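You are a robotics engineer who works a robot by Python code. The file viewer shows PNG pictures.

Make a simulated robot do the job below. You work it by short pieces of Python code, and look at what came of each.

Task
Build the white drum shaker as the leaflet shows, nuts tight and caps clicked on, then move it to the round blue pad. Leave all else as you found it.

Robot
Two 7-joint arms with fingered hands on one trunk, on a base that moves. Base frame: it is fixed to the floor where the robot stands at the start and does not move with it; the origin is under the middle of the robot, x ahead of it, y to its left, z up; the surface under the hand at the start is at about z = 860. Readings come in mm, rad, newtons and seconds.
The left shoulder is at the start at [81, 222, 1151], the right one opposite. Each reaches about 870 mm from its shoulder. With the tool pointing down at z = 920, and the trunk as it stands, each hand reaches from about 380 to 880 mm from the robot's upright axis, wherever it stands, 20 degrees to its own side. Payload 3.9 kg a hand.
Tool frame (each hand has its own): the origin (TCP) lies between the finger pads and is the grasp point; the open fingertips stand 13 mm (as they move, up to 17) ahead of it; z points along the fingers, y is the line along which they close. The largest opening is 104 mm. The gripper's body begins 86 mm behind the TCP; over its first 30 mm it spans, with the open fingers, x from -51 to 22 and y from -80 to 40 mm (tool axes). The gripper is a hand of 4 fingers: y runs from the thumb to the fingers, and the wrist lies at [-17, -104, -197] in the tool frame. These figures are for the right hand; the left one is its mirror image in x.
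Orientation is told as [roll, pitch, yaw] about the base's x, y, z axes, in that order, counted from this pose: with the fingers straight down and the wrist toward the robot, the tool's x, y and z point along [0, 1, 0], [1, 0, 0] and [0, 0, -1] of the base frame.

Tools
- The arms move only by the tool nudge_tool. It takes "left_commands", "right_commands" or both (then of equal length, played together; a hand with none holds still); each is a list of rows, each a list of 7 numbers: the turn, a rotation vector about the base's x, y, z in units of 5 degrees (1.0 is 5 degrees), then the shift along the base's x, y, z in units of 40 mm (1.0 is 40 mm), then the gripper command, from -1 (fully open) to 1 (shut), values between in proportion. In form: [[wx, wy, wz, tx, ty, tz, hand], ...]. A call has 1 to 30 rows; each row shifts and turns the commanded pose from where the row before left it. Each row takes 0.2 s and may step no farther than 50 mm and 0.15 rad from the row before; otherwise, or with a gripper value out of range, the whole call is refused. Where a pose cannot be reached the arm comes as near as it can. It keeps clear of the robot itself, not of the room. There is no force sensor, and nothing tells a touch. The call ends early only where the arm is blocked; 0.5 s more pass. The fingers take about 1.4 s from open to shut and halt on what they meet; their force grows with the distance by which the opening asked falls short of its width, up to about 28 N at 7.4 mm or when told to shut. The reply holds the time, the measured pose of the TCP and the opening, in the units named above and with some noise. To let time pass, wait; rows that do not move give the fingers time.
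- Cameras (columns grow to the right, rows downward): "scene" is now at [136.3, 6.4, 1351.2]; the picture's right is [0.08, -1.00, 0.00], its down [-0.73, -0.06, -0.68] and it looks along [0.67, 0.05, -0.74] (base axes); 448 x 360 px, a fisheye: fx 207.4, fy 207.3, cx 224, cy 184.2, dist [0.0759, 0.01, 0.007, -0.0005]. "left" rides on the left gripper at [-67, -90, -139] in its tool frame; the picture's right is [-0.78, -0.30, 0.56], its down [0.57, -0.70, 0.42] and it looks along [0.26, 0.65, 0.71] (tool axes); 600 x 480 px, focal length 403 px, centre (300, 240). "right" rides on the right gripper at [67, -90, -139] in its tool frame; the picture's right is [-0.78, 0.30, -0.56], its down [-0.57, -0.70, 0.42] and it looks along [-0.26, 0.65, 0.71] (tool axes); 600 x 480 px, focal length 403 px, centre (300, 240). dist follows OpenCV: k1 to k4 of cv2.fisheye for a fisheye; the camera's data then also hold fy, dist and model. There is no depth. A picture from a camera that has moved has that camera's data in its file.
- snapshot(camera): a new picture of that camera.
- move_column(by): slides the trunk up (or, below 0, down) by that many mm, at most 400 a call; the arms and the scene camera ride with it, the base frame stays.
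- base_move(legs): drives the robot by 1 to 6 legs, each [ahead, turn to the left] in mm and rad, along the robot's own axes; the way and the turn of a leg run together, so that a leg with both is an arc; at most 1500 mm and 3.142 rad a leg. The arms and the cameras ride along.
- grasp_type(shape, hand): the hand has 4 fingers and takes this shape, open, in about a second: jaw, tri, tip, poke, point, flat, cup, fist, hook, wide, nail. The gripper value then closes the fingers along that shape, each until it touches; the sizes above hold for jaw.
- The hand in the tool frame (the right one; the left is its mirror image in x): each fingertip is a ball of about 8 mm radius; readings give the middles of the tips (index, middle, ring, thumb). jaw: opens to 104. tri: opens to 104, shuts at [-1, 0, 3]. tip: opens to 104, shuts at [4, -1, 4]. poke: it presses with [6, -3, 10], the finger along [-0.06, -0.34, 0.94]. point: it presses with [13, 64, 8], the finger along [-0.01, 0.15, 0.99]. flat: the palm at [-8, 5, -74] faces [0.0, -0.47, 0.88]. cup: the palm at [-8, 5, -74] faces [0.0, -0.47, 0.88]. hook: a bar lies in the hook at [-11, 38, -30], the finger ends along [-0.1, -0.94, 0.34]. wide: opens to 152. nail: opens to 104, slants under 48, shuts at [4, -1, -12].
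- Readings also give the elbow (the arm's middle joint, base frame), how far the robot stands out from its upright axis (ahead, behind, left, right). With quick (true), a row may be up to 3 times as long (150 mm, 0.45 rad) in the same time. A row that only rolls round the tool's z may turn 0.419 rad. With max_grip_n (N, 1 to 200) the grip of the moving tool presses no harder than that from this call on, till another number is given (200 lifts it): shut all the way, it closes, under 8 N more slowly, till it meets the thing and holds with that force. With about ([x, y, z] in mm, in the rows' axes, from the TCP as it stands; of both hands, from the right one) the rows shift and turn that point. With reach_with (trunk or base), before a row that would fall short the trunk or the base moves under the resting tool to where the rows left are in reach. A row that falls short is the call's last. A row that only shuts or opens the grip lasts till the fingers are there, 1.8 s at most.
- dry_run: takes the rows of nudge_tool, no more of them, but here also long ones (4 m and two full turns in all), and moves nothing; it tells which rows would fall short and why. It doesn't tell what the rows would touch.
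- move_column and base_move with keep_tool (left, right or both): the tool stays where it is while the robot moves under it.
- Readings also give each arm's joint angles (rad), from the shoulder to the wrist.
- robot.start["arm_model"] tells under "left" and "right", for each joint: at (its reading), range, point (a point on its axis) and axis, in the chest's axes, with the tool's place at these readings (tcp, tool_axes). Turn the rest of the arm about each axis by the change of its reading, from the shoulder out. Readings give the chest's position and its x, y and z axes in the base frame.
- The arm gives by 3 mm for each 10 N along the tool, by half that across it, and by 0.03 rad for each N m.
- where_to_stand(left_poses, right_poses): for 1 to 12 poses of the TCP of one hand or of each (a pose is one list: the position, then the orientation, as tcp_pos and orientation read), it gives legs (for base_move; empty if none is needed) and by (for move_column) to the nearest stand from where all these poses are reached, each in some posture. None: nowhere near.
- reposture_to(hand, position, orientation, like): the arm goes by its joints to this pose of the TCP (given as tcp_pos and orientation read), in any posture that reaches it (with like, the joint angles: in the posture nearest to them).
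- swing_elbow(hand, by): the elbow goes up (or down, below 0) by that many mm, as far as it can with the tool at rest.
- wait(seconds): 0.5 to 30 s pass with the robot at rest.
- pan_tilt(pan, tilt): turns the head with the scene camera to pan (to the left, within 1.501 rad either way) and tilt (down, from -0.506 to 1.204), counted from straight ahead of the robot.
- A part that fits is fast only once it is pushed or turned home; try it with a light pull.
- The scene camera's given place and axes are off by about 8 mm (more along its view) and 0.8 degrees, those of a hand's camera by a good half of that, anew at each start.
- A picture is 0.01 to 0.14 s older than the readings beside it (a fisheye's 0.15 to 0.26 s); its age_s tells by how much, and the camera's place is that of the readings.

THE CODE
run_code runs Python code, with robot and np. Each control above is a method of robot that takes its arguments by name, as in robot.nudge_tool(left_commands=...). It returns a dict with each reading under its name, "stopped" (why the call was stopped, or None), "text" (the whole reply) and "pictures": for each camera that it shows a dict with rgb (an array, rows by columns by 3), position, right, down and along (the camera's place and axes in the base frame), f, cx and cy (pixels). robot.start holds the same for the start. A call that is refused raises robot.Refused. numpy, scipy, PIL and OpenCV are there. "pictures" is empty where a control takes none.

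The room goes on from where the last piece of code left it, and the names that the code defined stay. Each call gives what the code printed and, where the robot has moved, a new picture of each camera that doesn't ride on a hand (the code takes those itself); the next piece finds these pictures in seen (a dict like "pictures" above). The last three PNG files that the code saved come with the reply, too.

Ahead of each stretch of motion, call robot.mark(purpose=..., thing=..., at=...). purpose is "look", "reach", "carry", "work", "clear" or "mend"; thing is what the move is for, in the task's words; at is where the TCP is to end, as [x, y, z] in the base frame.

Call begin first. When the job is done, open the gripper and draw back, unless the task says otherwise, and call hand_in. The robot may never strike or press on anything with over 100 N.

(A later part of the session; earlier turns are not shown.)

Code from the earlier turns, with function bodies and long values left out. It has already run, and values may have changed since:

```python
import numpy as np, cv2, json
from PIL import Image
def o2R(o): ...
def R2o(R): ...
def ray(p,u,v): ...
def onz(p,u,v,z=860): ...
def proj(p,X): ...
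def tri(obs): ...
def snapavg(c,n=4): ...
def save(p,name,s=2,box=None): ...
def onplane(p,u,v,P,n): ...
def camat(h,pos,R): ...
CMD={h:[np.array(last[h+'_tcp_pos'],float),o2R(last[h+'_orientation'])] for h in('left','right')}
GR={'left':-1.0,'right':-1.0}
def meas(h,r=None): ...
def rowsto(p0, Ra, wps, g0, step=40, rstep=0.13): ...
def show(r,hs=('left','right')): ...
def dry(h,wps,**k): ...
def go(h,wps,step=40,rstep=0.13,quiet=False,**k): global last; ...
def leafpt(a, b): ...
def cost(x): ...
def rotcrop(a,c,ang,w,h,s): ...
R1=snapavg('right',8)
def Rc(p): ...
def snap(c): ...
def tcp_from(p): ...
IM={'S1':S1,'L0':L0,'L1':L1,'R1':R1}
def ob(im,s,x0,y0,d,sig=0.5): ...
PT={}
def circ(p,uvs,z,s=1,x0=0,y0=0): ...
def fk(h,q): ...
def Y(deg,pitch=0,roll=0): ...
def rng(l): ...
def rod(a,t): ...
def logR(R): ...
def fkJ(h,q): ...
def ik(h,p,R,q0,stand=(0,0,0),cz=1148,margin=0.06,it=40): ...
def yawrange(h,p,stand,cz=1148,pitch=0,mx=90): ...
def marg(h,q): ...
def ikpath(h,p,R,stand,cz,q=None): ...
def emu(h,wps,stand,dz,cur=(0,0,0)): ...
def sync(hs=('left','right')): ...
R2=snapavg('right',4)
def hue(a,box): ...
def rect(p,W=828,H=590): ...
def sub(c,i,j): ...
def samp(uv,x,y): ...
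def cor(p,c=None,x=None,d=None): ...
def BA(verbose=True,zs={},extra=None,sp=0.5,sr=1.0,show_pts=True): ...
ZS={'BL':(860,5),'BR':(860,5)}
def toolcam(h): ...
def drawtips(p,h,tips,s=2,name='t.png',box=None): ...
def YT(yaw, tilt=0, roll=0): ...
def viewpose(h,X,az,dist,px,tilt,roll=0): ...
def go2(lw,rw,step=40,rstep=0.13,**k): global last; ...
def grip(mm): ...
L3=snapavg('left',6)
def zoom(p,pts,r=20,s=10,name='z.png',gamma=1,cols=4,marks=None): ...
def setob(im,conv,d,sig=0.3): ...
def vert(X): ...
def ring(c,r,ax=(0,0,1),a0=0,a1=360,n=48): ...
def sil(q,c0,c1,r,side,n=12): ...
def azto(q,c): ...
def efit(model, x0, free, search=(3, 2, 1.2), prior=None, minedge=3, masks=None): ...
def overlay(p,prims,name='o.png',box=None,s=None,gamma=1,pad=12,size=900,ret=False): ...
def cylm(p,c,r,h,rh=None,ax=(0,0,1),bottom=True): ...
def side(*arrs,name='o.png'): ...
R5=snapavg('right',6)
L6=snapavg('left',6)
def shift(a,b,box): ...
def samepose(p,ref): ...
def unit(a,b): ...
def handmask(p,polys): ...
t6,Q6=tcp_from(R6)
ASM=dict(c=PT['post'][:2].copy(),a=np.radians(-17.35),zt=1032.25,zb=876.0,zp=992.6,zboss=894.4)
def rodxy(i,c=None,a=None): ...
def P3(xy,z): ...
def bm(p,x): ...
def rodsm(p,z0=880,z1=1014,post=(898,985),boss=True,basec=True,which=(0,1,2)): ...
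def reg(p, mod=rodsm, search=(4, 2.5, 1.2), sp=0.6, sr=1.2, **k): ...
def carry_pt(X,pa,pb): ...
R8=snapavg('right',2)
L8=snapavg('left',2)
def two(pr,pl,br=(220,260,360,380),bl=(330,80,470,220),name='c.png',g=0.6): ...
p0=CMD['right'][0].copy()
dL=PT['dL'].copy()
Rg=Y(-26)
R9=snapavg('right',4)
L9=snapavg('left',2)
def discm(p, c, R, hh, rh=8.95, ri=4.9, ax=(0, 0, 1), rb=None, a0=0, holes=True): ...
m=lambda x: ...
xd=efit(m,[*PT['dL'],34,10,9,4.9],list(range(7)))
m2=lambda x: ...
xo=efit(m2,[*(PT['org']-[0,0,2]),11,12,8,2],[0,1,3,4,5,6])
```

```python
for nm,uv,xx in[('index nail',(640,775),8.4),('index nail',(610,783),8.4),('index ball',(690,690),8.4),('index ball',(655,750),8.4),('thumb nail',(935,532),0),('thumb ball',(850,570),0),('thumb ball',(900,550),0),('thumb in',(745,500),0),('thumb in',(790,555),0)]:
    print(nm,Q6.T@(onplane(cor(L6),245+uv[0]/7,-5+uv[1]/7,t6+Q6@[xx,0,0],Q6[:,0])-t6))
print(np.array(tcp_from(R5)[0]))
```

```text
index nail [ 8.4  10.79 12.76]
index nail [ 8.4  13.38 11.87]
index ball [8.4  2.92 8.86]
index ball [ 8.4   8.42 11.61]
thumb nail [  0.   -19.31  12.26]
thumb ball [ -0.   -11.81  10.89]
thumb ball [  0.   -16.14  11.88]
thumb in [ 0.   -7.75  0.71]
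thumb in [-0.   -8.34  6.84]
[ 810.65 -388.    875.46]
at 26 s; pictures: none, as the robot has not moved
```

```python
p0=CMD['right'][0].copy()
r=go('right',[(p0+[2.8,0.2,-20],None,grip(26),10),(p0+[2.8,0.2,-28.7],None,None,4.5),(None,None,1.0)],max_grip_n=8)
print(r['right_fingertips'],tcp_from(snap('right'))[0])
robot.mark(purpose='carry',thing='large disc',at=[543,190,990])
r=go('right',[(CMD['right'][0]+[0,0,24],None,None,8)])
R10=snapavg('right',4);print(r['right_fingertips'],tcp_from(R10)[0]);zoom(R10,[(290,320)],r=110,s=5,gamma=.7)
```

```text
right pos [ 682.1 -163.7  877.3] ori [0.0, -0.002, -0.454] open 5.4 err [-1.   -0.46  1.  ] rerr 0.002
[[8.1, 8.7, 4.3], [-11.5, 12.1, 4.7], [-30.6, -7.4, -53.4], [0.3, -15.3, 4.1]] [ 682.61 -163.47  876.31]
right pos [ 681.9 -163.3  900.3] ori [0.0, -0.002, -0.454] open 0.0 err [-1.2  -0.06  0.  ] rerr 0.002
[[6.7, 5.3, 4.1], [-10.5, 7.2, 3.5], [-29.9, -7.6, -56.2], [0.5, -8.2, 2.1]] [ 682.42 -163.69  901.24]
z.png [(180, 210)] tile 1100
at 29 s; pictures: scene, z.png
```

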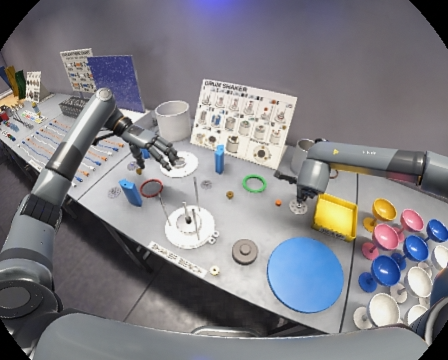

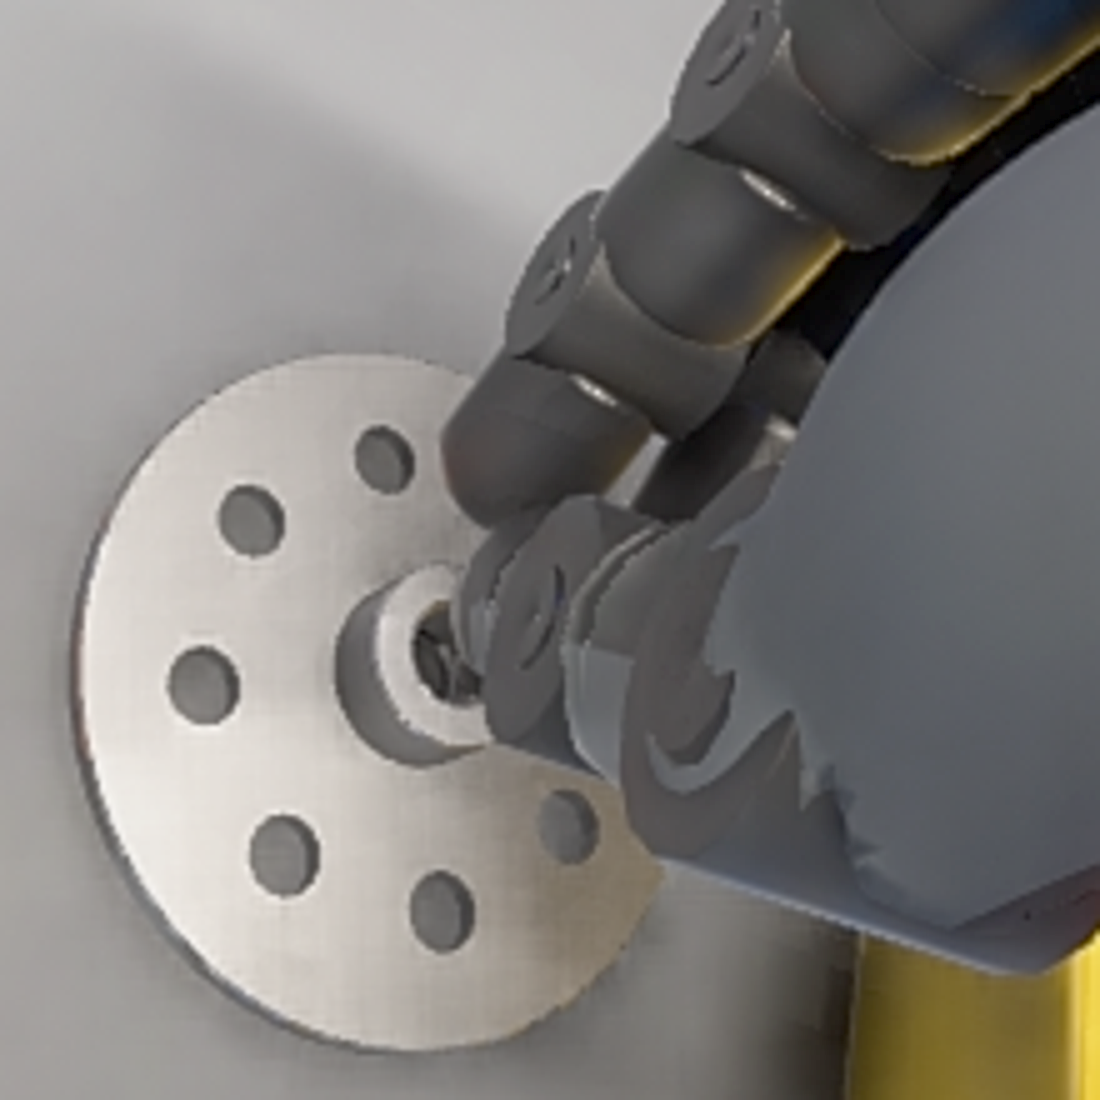

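```python
robot.mark(purpose='mend',thing='large disc',at=[683,-164,868])
r=robot.grasp_type(shape='nail',hand='right');last=r;GR['right']=-1;print(r['right_fingertips'],r['right_opening'])
r=go('right',[(None,None,grip(29))])
R11=snapavg('right',4);t,Q=tcp_from(R11);print(r['right_fingertips'],t)
m=lambda x:discm(R11,x[:3],33.75,8.5,8.56,4.97)
xd=efit(m,[682,-165,873.5],[0,1],search=(6,4,2,1.2));print(xd,Q.T@(xd-t))
save(R11,'r.png',2);overlay(R11,m(xd),pad=50,gamma=.6,size=1100)
```

```text
[[11.1, 50.7, 4.9], [-11.3, -3.7, -43.9], [-30.2, -6.7, -53.4], [-0.4, -56.0, 2.6]] 94.8
right pos [ 681.9 -163.2  899.9] ori [0.0, 0.0, -0.454] open 30.0 err [-1.2   0.04 -0.4 ] rerr 0.000
[[8.8, 20.5, -11.3], [-11.2, -3.0, -45.5], [-30.2, -6.7, -53.4], [0.9, -23.2, -12.9]] [ 682.51 -163.67  900.88]
  fit n 156 inl 117 med 0.28
[ 679.54 -165.68  873.5 ] [-3.03 -1.78 27.39]
o.png (146, 230, 368, 470) 4
at 33 s; pictures: scene, r.png, o.png
```

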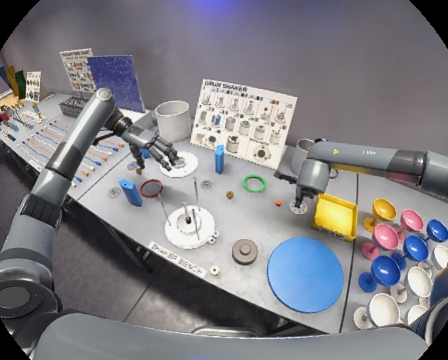

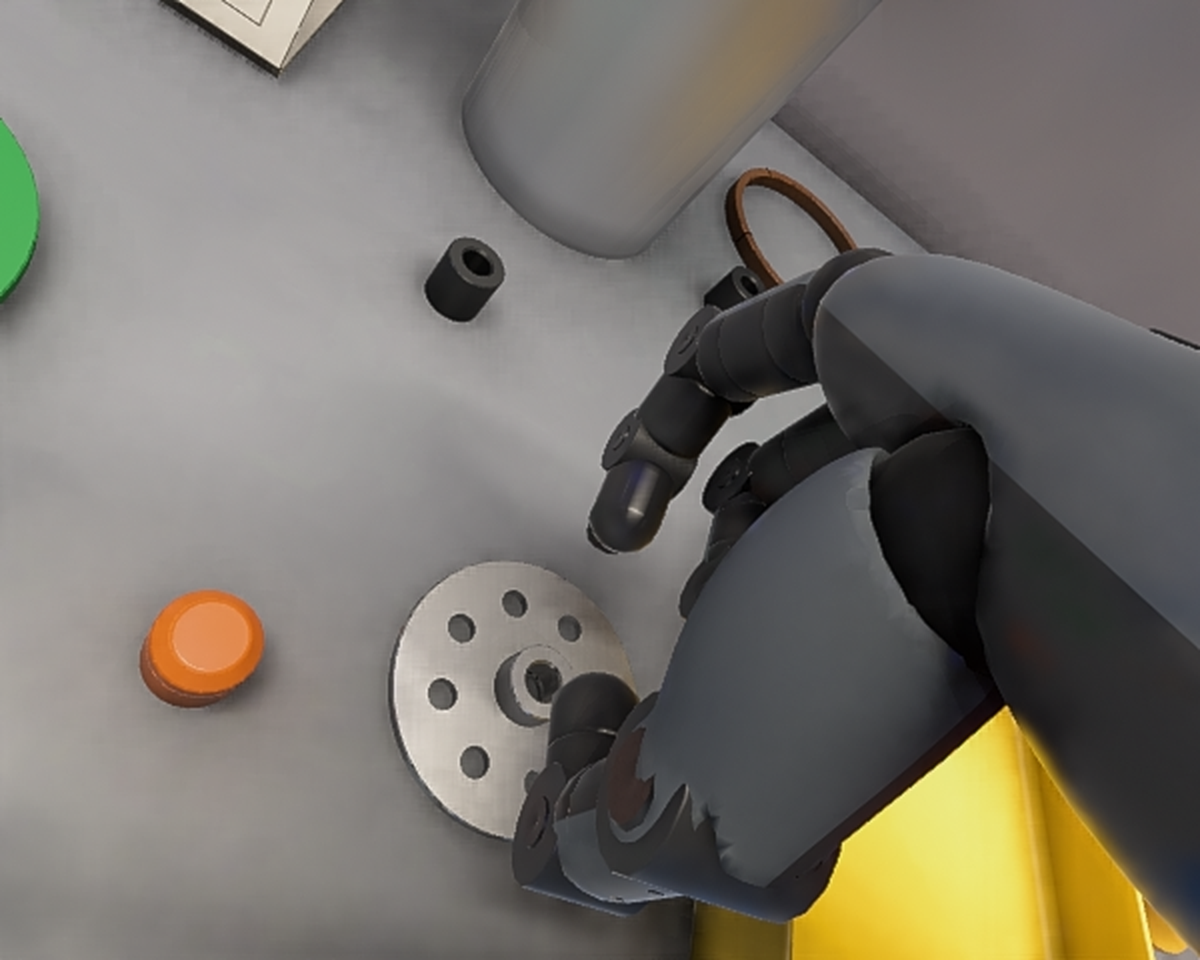

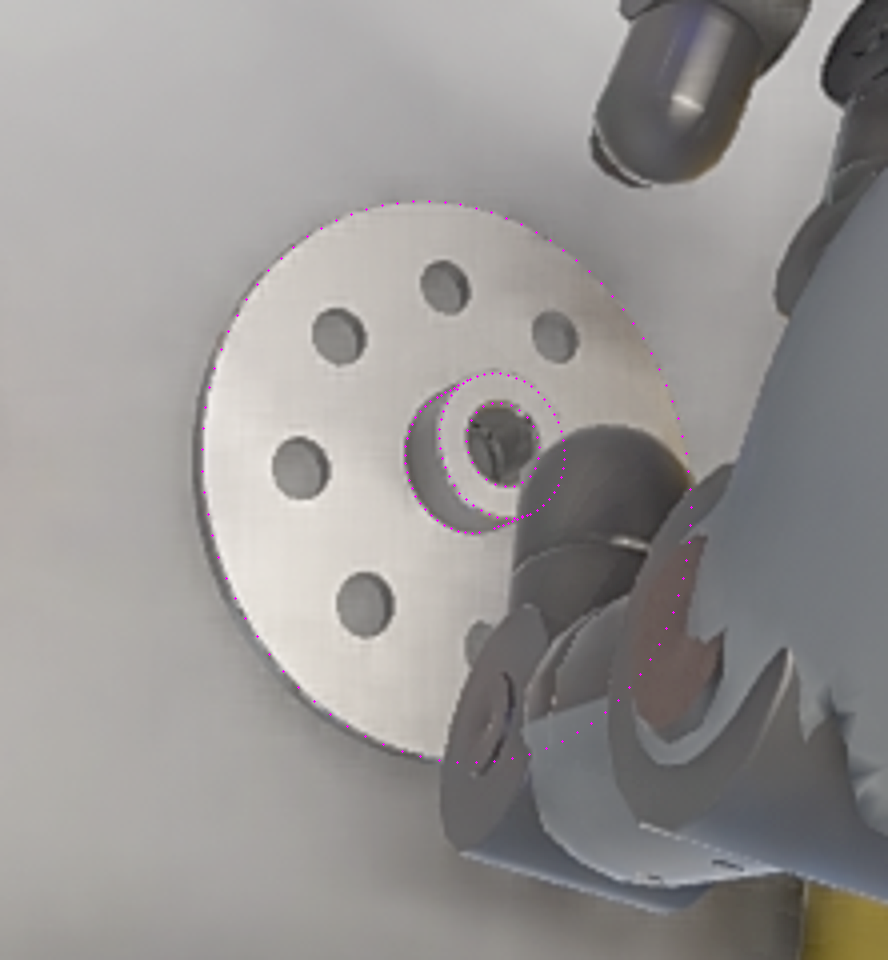

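```python
print('tray foot',onz(cor(R11),695/2,930/2,862.5),'rim',onz(cor(R11),790/2,950/2,895))
p0=CMD['right'][0].copy();d=Q@np.array([-7.4,-0.6,0]);d[2]=0
r=go('right',[(p0+d+[0,0,-22],None,grip(27),11),([*(p0+d)[:2],861],None,None,6)])
R12=snapavg('right',3);print(r['right_fingertips'],tcp_from(R12)[0])
r=go('right',[(None,None,1.0)],max_grip_n=5)
R13=snapavg('right',3);print(r['right_fingertips'],tcp_from(R13)[0])
two(R12,R13,(190,200,420,440),(190,200,420,440))
```

```text
tray foot [ 625.04 -212.81  862.5 ] rim [ 620.71 -211.31  895.  ]
right pos [ 677.4 -168.9  860.1] ori [0.0, 0.0, -0.454] open 26.8 err [-1.93  0.73 -0.9 ] rerr 0.000
[[9.1, 20.0, -11.4], [-11.2, -3.0, -45.5], [-30.2, -6.7, -53.4], [1.3, -22.2, -12.7]] [ 677.91 -169.9   860.89]
right pos [ 677.6 -169.1  860.4] ori [0.0, -0.002, -0.454] open 11.5 err [-1.73  0.53 -0.6 ] rerr 0.002
[[8.2, 11.0, -11.9], [-11.9, -2.9, -51.6], [-29.9, -6.8, -58.9], [0.7, -16.7, -14.2]] [ 678.13 -170.2   863.07]
at 36 s; pictures: scene, c.png
```

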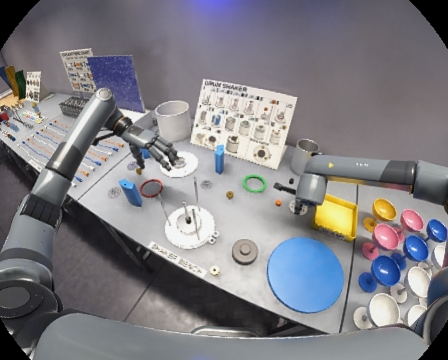

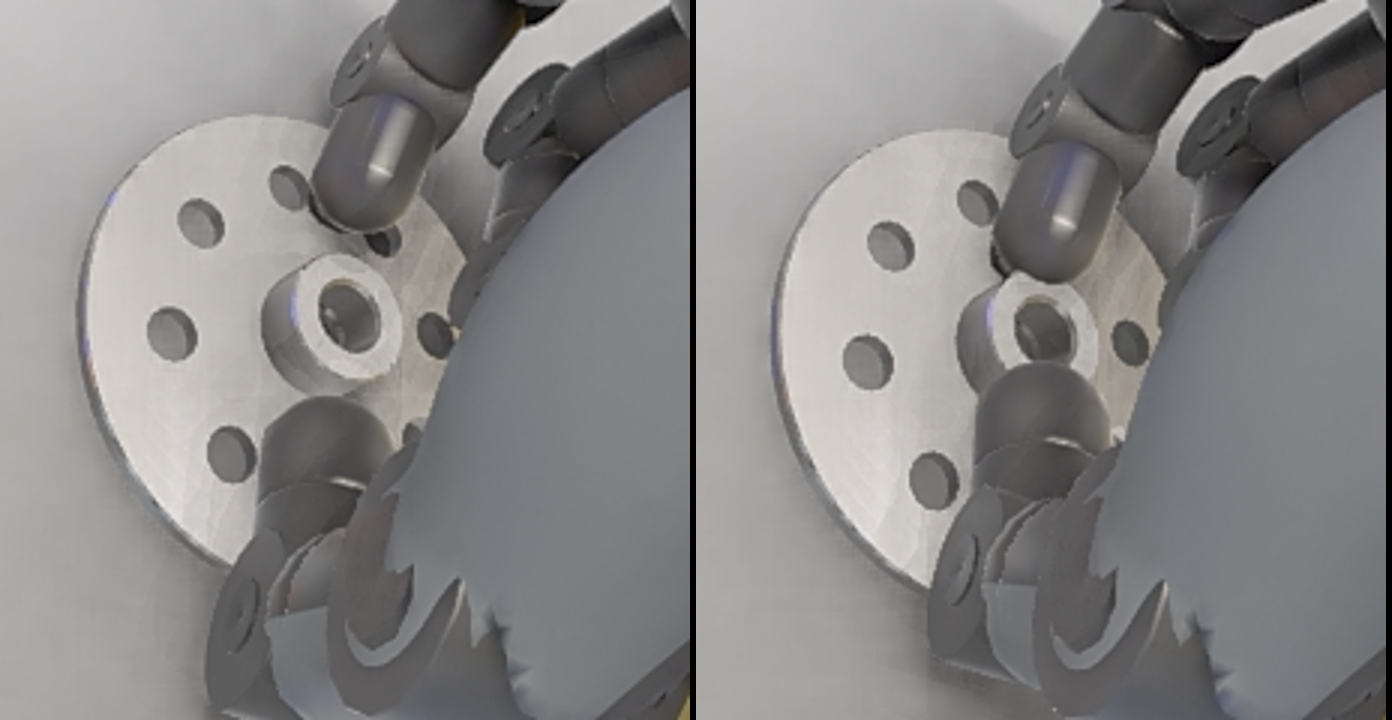

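```python
def intool(p,X):
    q=cor(p);c=toolcam(p['cam']);return c['position']+Rc(c)@Rc(q).T@(np.array(X)-q['position'])
def fromtool(p,X):
    q=cor(p);c=toolcam(p['cam']);return q['position']+Rc(q)@Rc(c).T@(np.array(X)-c['position'])
for p in(R9,R11,R12,R13):
    m=lambda x:discm(p,x[:3],33.75,8.5,8.56,4.97)
    x0=[682,-165.5,873] if p is R9 else [679.5,-165.7,873.5]
    if p is R13: x0=[*onz(cor(p),190+(1045-696)/3,200+333/3,875)]
    xx=efit(m,x0,[0,1,2],search=(5,3,2,1.2));print(xx,intool(p,xx))
overlay(R13,m(xx),pad=20,gamma=.7,size=1200)
for uv in[(190+(1056-696)/3,200+225/3),(190+(1043-696)/3,200+428/3)]:
    print([onplane(toolcam('right'),*uv,np.array([xx_,0,0]),np.array([1,0,0])) for xx_ in(8,1)])
```

```text
fit n 159 inl 135 med 0.20
[ 682.23 -165.64  872.72] [ 0.14  1.54 33.03]
  fit n 157 inl 127 med 0.18
[ 679.89 -166.14  872.46] [-3.28 -1.27 28.43]
  fit n 153 inl 111 med 0.29
[ 678.99 -164.85  873.07] [  4.99  -1.25 -12.18]
  fit n 122 inl 85 med 0.31
[ 676.81 -165.03  875.07] [  4.05  -3.44 -12.  ]
o.png (198, 223, 377, 425) 5
[array([  8.  ,  12.84, -11.75]), array([ 1.  , 25.36,  3.78])]
[array([  8.  , -24.46, -27.53]), array([  1.  , -16.57, -13.95])]
at 36 s; pictures: o.png
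```

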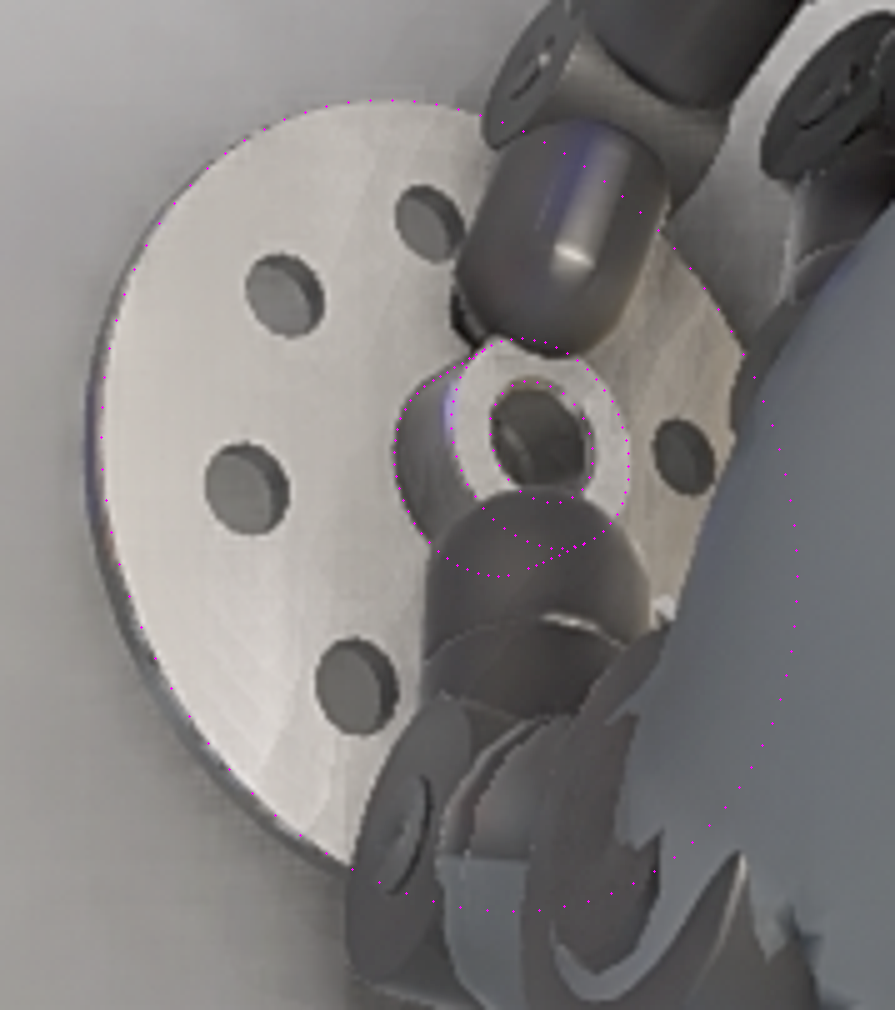

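```python
p0=CMD['right'][0].copy()
r=go('right',[(None,None,grip(22)),(p0+[-0.8,0.4,-2.2],None,None),(None,None,1.0)],max_grip_n=5)
R14=snapavg('right',3);print(r['right_fingertips'],tcp_from(R14)[0])
def fitdisc(p,Xt,R=33.75,tilt=False,search=(5,3,2,1.2),others=(),a=(0,0)):
    m=lambda x:sum([discm(q,x[:3],R,8.5,8.56,4.97,unit(x[3],x[4])) for q in(p,*others)],[])
    xx=efit(m,[*fromtool(p,Xt),*a],[0,1,2,3,4] if tilt else[0,1,2],search=search);print('disc',xx[:3],'tilt deg',np.degrees(xx[3:]),'tool',intool(p,xx[:3]));return xx,m
xx,m=fitdisc(R14,[4,-3,-13.5])
r=go('right',[(CMD['right'][0]+[0,0,10],None,None,5)])
R15=snapavg('right',3);print(r['right_fingertips'],tcp_from(R15)[0])
two(R14,R15,(190,200,420,440),(190,200,420,440))
```

```text
right pos [ 676.9 -169.8  858.3] ori [0.0, 0.0, -0.454] open 13.5 err [-1.63 -0.57 -0.5 ] rerr 0.000
[[7.8, 12.4, -11.9], [-10.8, -2.2, -48.7], [-30.0, -7.1, -56.8], [0.7, -16.7, -14.2]] [ 678.53 -171.04  860.01]
  fit n 118 inl 88 med 0.26
disc [ 677.9  -165.66  874.7 ] tilt deg [0. 0.] tool [  4.52  -2.91 -14.71]
right pos [ 678.  -168.6  869.1] ori [0.0, -0.002, -0.454] open 11.8 err [-0.53  0.63  0.3 ] rerr 0.002
[[7.8, 12.4, -11.9], [-11.0, -3.1, -55.0], [-29.4, -5.9, -62.2], [0.7, -16.7, -14.2]] [ 679.3  -170.08  869.76]
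at 39 s; pictures: scene, c.png
```

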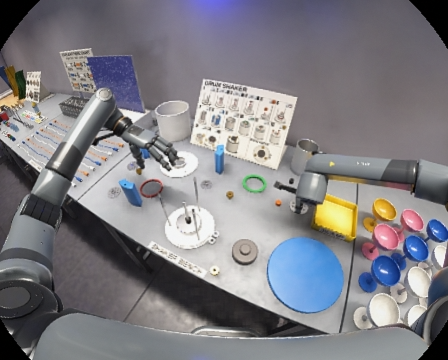

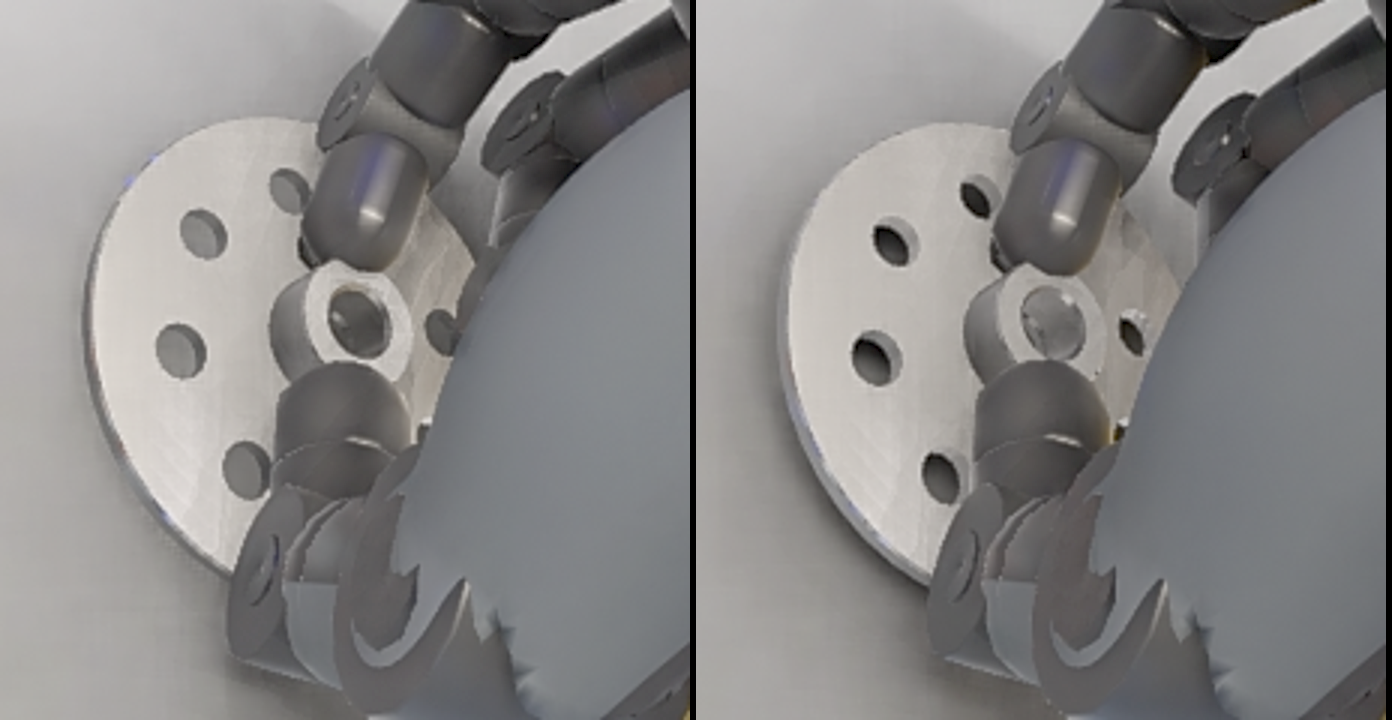

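```python
xx,m=fitdisc(R15,[4.5,-2.9,-14.7],tilt=True);Xt=intool(R15,xx[:3])
robot.mark(purpose='carry',thing='large disc',at=[546,186,980])
Rp=Y(-4);p0=CMD['right'][0].copy();tg=P3(ASM['c'],1045)-Rp@np.array([Xt[0],Xt[1],0])
r=go('right',[(p0+[0,0,30],None,None,10),(p0+[-12,35,110],None,None,25),((610,10,1052),Y(-15),None,32),(tg+[12,-35,7],Rp,None,32),(tg,None,None,14)])
R16=snapavg('right',4);L16=snapavg('left',4);print(r['right_fingertips'])
save(R16,'r.png',2);save(L16,'l.png',2)
```

```text
fit n 123 inl 81 med 0.31
disc [ 678.71 -164.83  883.79] tilt deg [1.68 0.29] tool [  4.46  -2.79 -14.04]
right pos [ 543.9  186.5 1044.8] ori [0.001, 0.0, -0.072] open 11.6 err [-1.65  0.61 -0.2 ] rerr 0.002
[[8.1, 11.5, -12.6], [-11.0, -3.1, -55.0], [-29.5, -5.1, -62.7], [0.2, -16.6, -13.0]]
at 44 s; pictures: scene, r.png, l.png
```

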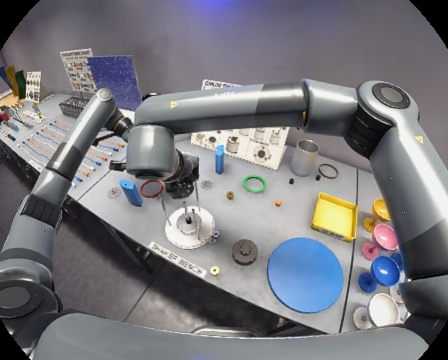

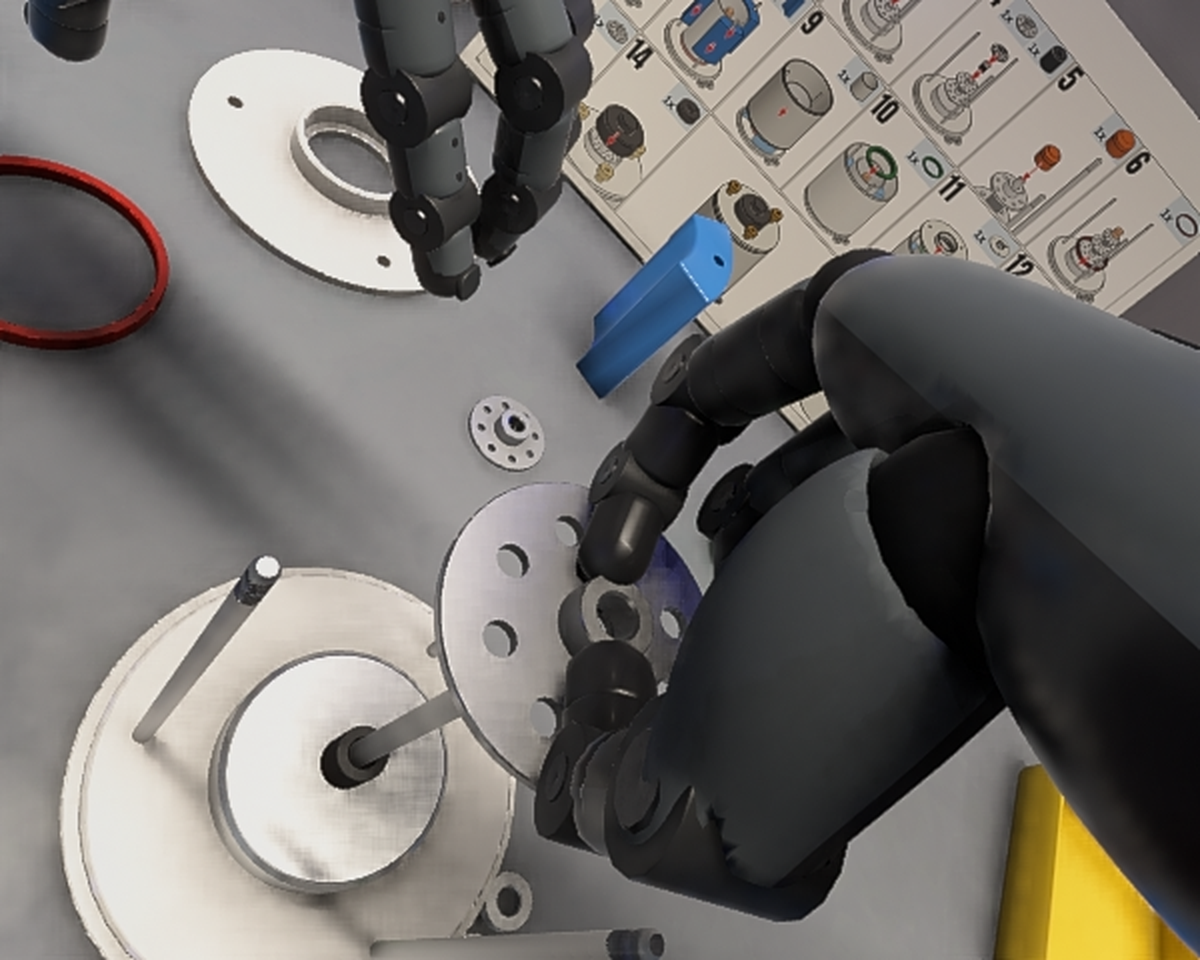

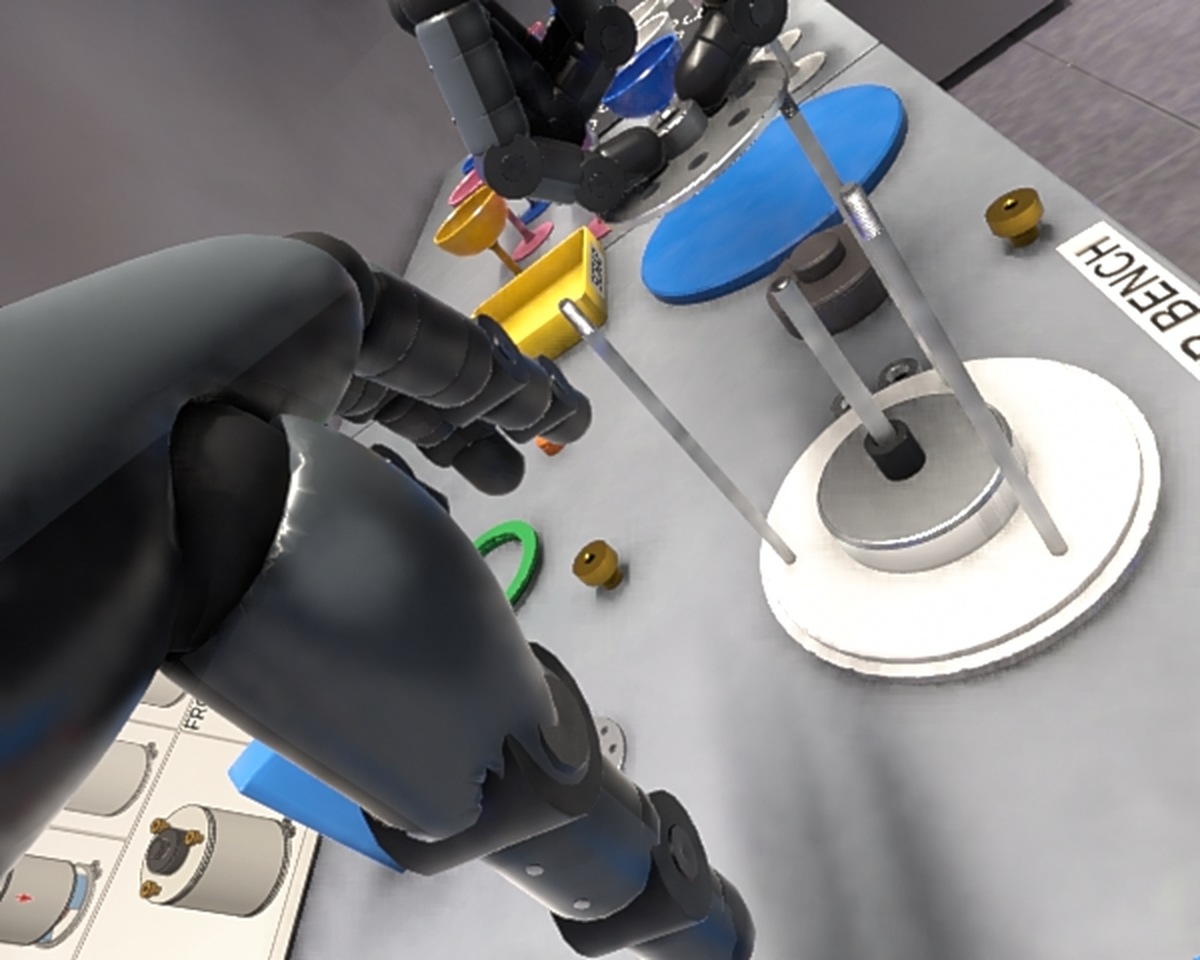

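```python
reg(R16,post=(915,985));reg(L16,post=(915,985))
xx,m=fitdisc(R16,Xt,tilt=True,a=xx[3:])
xx,m=fitdisc(R16,intool(R16,xx[:3]),tilt=True,a=xx[3:],others=(L16,),search=(2.5,1.5,1.2))
print('underside',xx[:3]-11*unit(*xx[3:]),'post',ASM['c'])
side(overlay(R16,m(xx),gamma=.7,size=800,ret=True),overlay(L16,m(xx),gamma=.6,size=800,ret=True))
t,Q=tcp_from(R16)
for uv in[(513/2,168/2),(488/2,178/2),(755/2,12/2)]:print(Q.T@(onplane(cor(L16),*uv,t+Q@[19,0,0],Q[:,0])-t))
```

```text
reg right [-0.79 -1.06  0.88 -0.2  -3.6   2.29] n 163 inl 158
  reg left [-0.03 -0.02 -0.13  0.33 -1.34  0.58] n 196 inl 174
  fit n 121 inl 91 med 0.25
disc [ 542.93  190.7  1059.16] tilt deg [1.85 1.16] tool [  4.22  -2.41 -13.35]
  fit n 238 inl 169 med 0.28
disc [ 543.21  190.46 1058.51] tilt deg [0.81 0.2 ] tool [  4.01  -2.12 -12.71]
underside [ 543.05  190.42 1047.51] post [543.08 190.53]
[ 19.    41.92 -33.51]
[ 19.    48.95 -36.06]
[ 19.   -33.72 -20.88]
at 44 s; pictures: o.png
```

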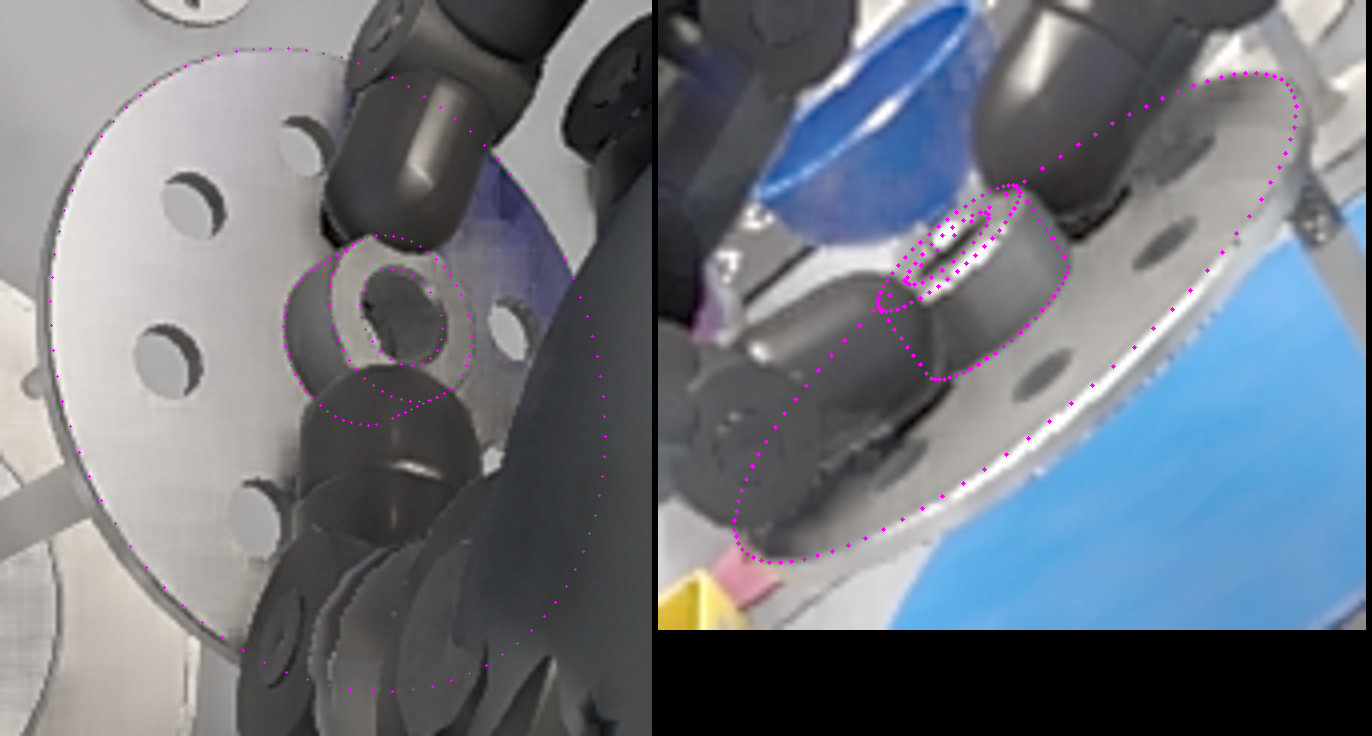

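```python
Xt=intool(R16,xx[:3])
r=go('right',[(CMD['right'][0]+[0.1,0,-51.5],None,None,13)])
R17=snapavg('right',3);L17=snapavg('left',3);reg(R17,post=(915,960));reg(L17,post=(915,970))
xx,m=fitdisc(R17,Xt,tilt=True,a=xx[3:],others=(L17,),search=(3,2,1.2))
u=xx[:3]-11.3*unit(*xx[3:]);e=ASM['c']-u[:2];print('underside',u,'err',e)
side(overlay(R17,m(xx),gamma=.7,size=800,ret=True),overlay(L17,m(xx),gamma=.6,size=800,ret=True))
if np.linalg.norm(e)<0.7 and 993<u[2]<999:
    p0=CMD['right'][0]+[*e,0]
    r=go('right',[(p0+[0,0,-2],None,None,3),(p0+[0,0,-8],None,None,3),(p0+[0,0,-20],None,None,5)])
    R18=snapavg('right',2);L18=snapavg('left',2);two(R18,L18,(200,220,400,420),(300,60,480,240))
```

```text
right pos [543.8 188.  994. ] ori [0.001, 0.0, -0.072] open 11.6 err [-1.85  2.11  0.5 ] rerr 0.002
  reg right [ 0.45 -1.18  0.1   0.04 -1.45  1.39] n 138 inl 120
  reg left [ 0.28 -0.17  0.2  -0.1  -2.67 -0.67] n 180 inl 157
  fit n 244 inl 138 med 0.41
disc [ 544.13  189.91 1006.52] tilt deg [-0.06  0.94] tool [  3.82  -1.59 -11.98]
underside [544.14 189.73 995.23] err [-1.06  0.8 ]
at 45 s; pictures: scene, o.png
```

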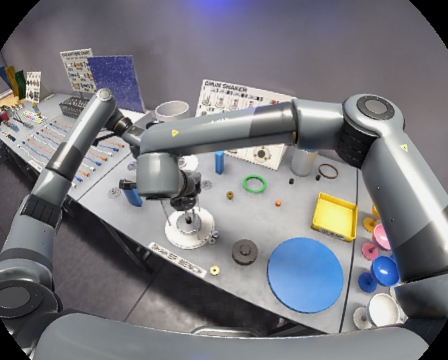

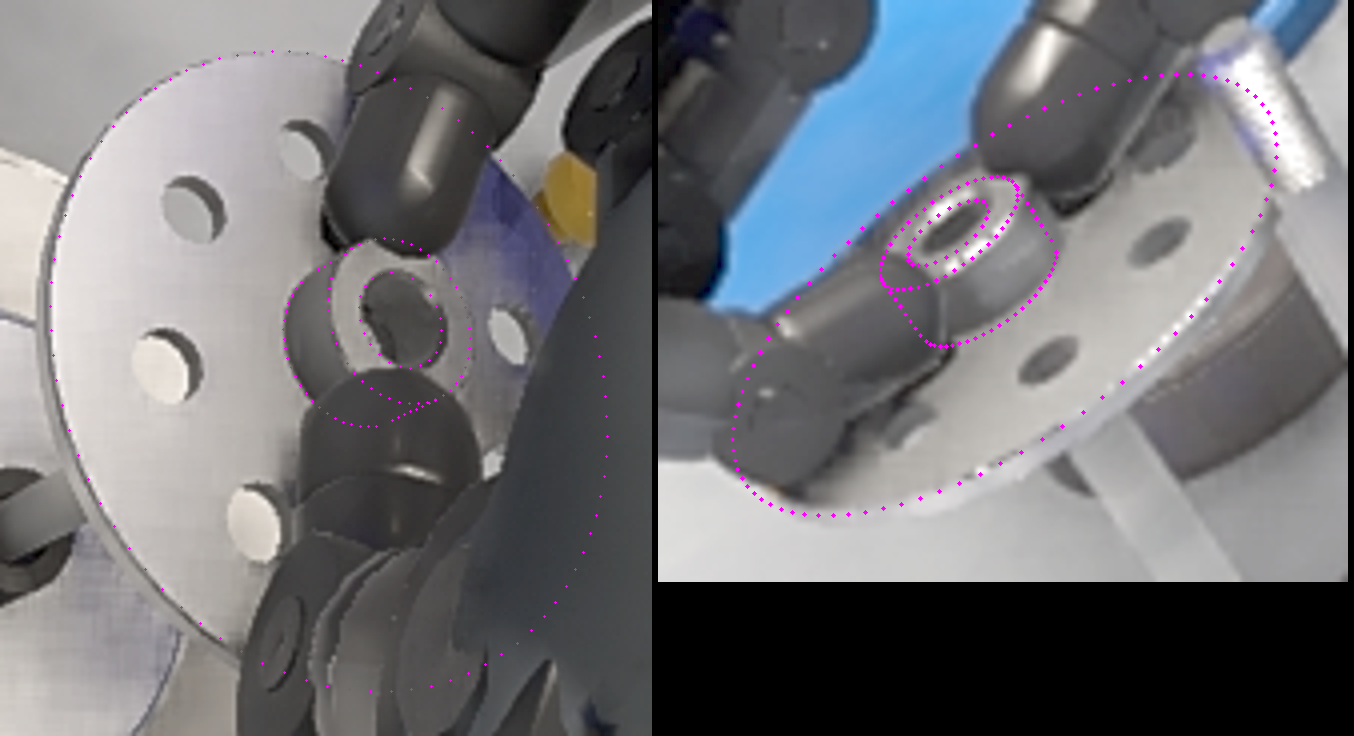

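```python
print('carried',fromtool(R17,Xt),tcp_from(R17)[0],tcp_from(R16)[0])
x1,m1=fitdisc(R17,Xt,tilt=True,a=xx[3:],search=(2,1.2))
def axis(p,z0,z1,c=None):
    c=ASM['c'] if c is None else c;z=np.arange(z0,z1,2.);return [(p,np.c_[np.tile(c,(len(z),1)),z],np.tile([0,0,1.],(len(z),1)))]
overlay(R17,rodsm(R17,post=(915,992))+axis(R17,985,1008),'a.png',box=(10,200,400,480),s=4,gamma=.7)
overlay(L17,rodsm(L17,post=(915,992))+axis(L17,985,1008),'b.png',box=(270,30,560,300),s=5,gamma=.8)
```

```text
carried [ 543.61  190.14 1007.25] [544.46 185.53 994.03] [ 544.11  184.88 1046.82]
  fit n 123 inl 91 med 0.27
disc [ 543.52  190.3  1007.67] tilt deg [1.13 0.67] tool [  4.15  -2.23 -13.13]
a.png (10, 200, 400, 480) 4
b.png (270, 30, 560, 300) 5
at 45 s; pictures: a.png, b.png
```

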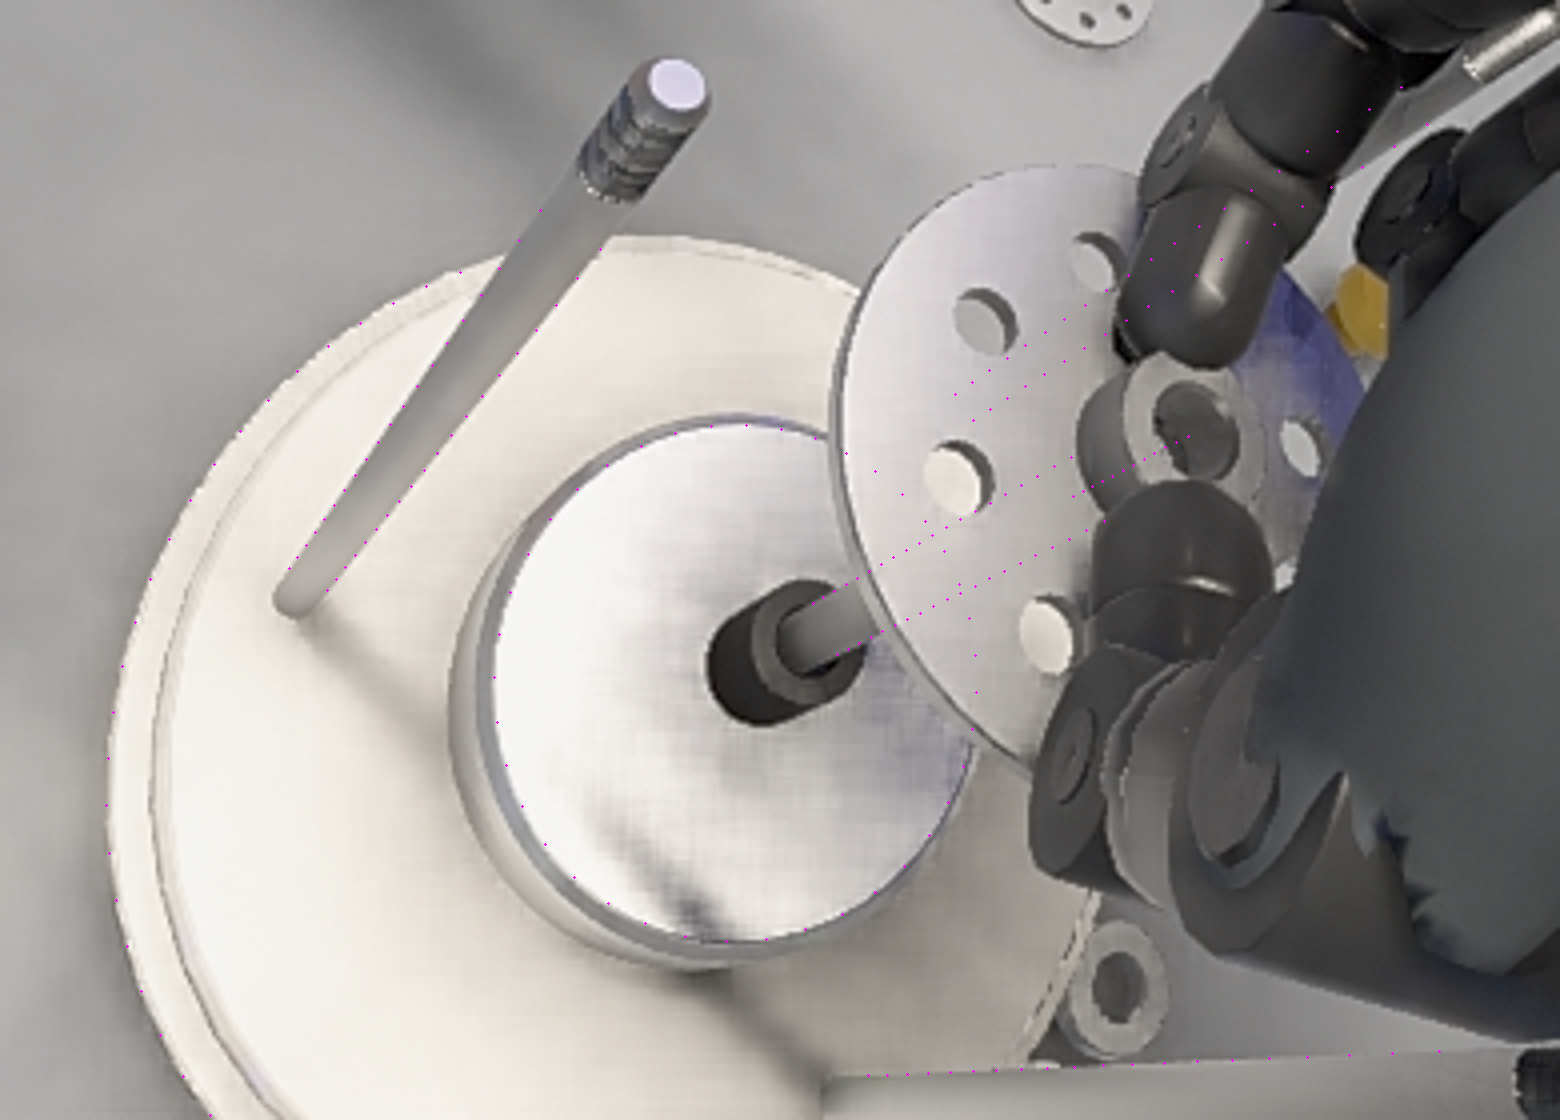

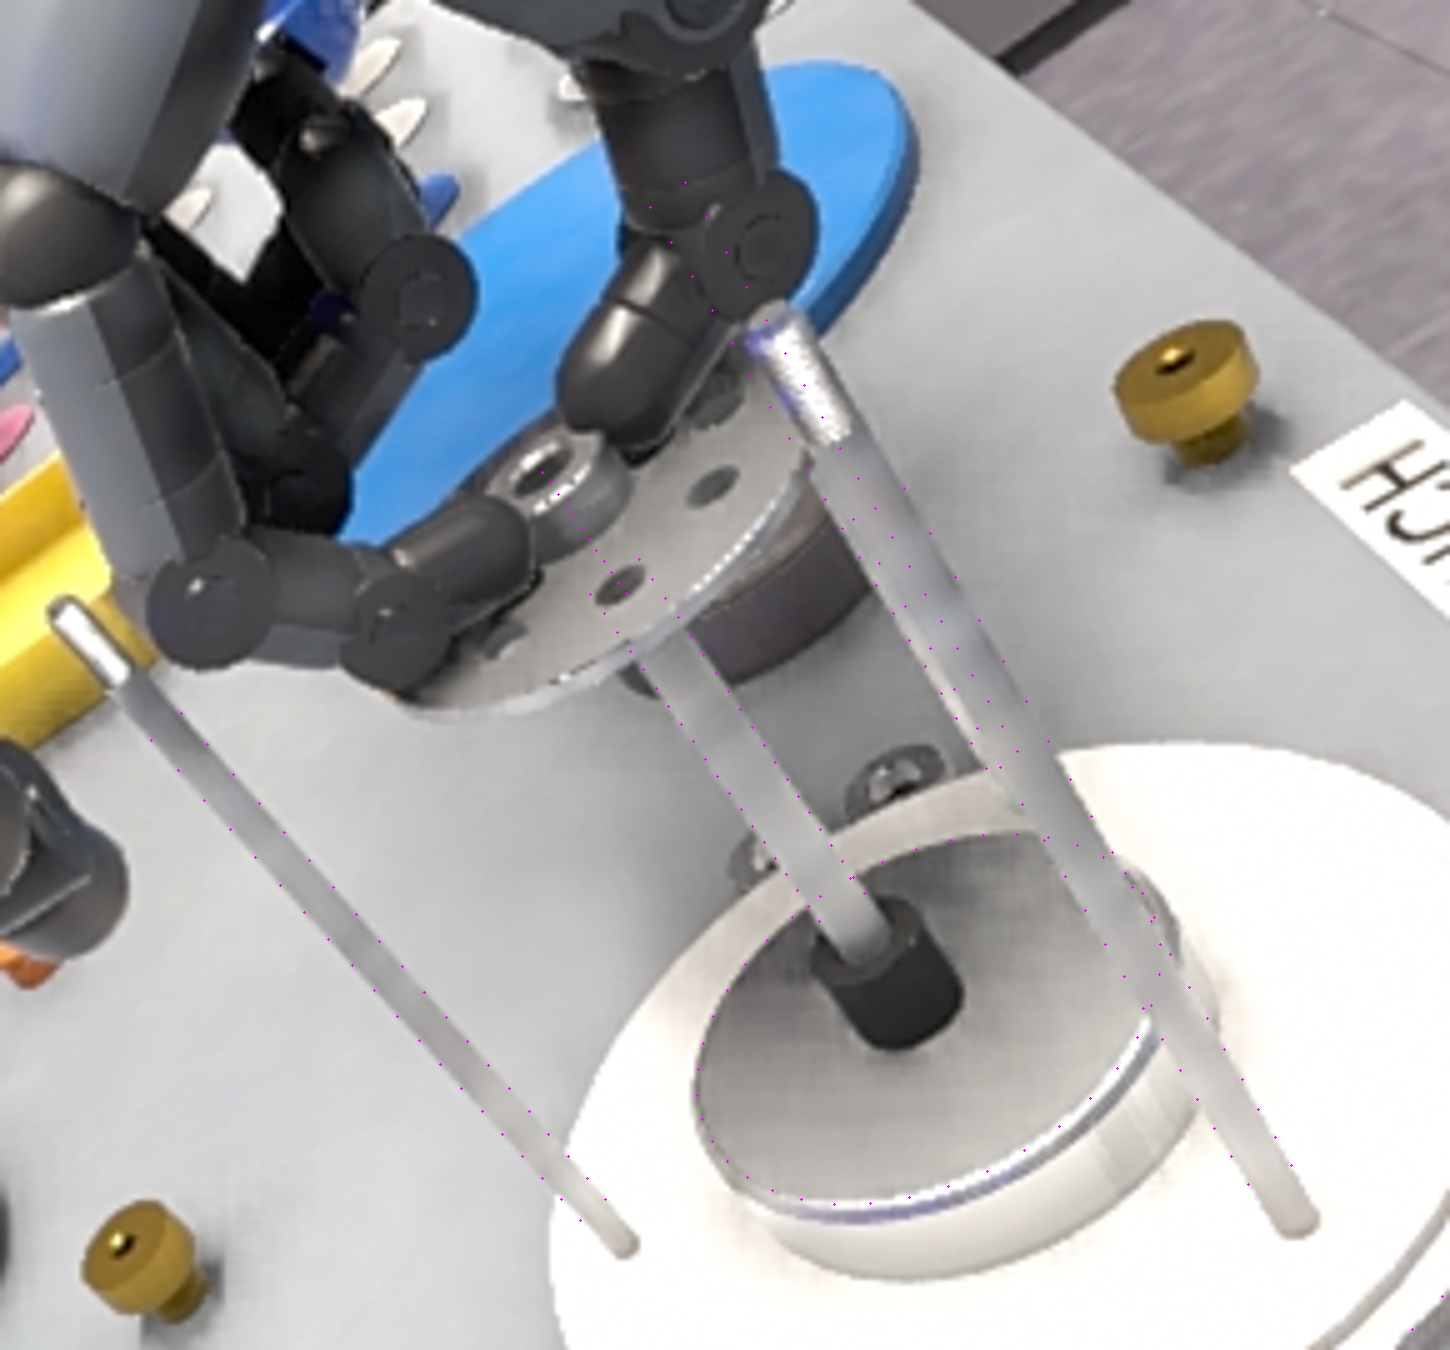

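```python
p0=CMD['right'][0]+[-0.7,0.5,0]
r=go('right',[(p0+[0,0,-1],None,None,3),(p0+[0,0,-8],None,None,2.5),(p0+[0,0,-19],None,None,4)])
R18=snapavg('right',2);L18=snapavg('left',2);two(R18,L18,(200,220,400,420),(300,60,480,240))
```

```text
right pos [542.7 187.6 975.6] ori [-0.001, -0.001, -0.069] open 11.7 err [-2.25  1.21  1.1 ] rerr 0.002
at 47 s; pictures: scene, c.png
```

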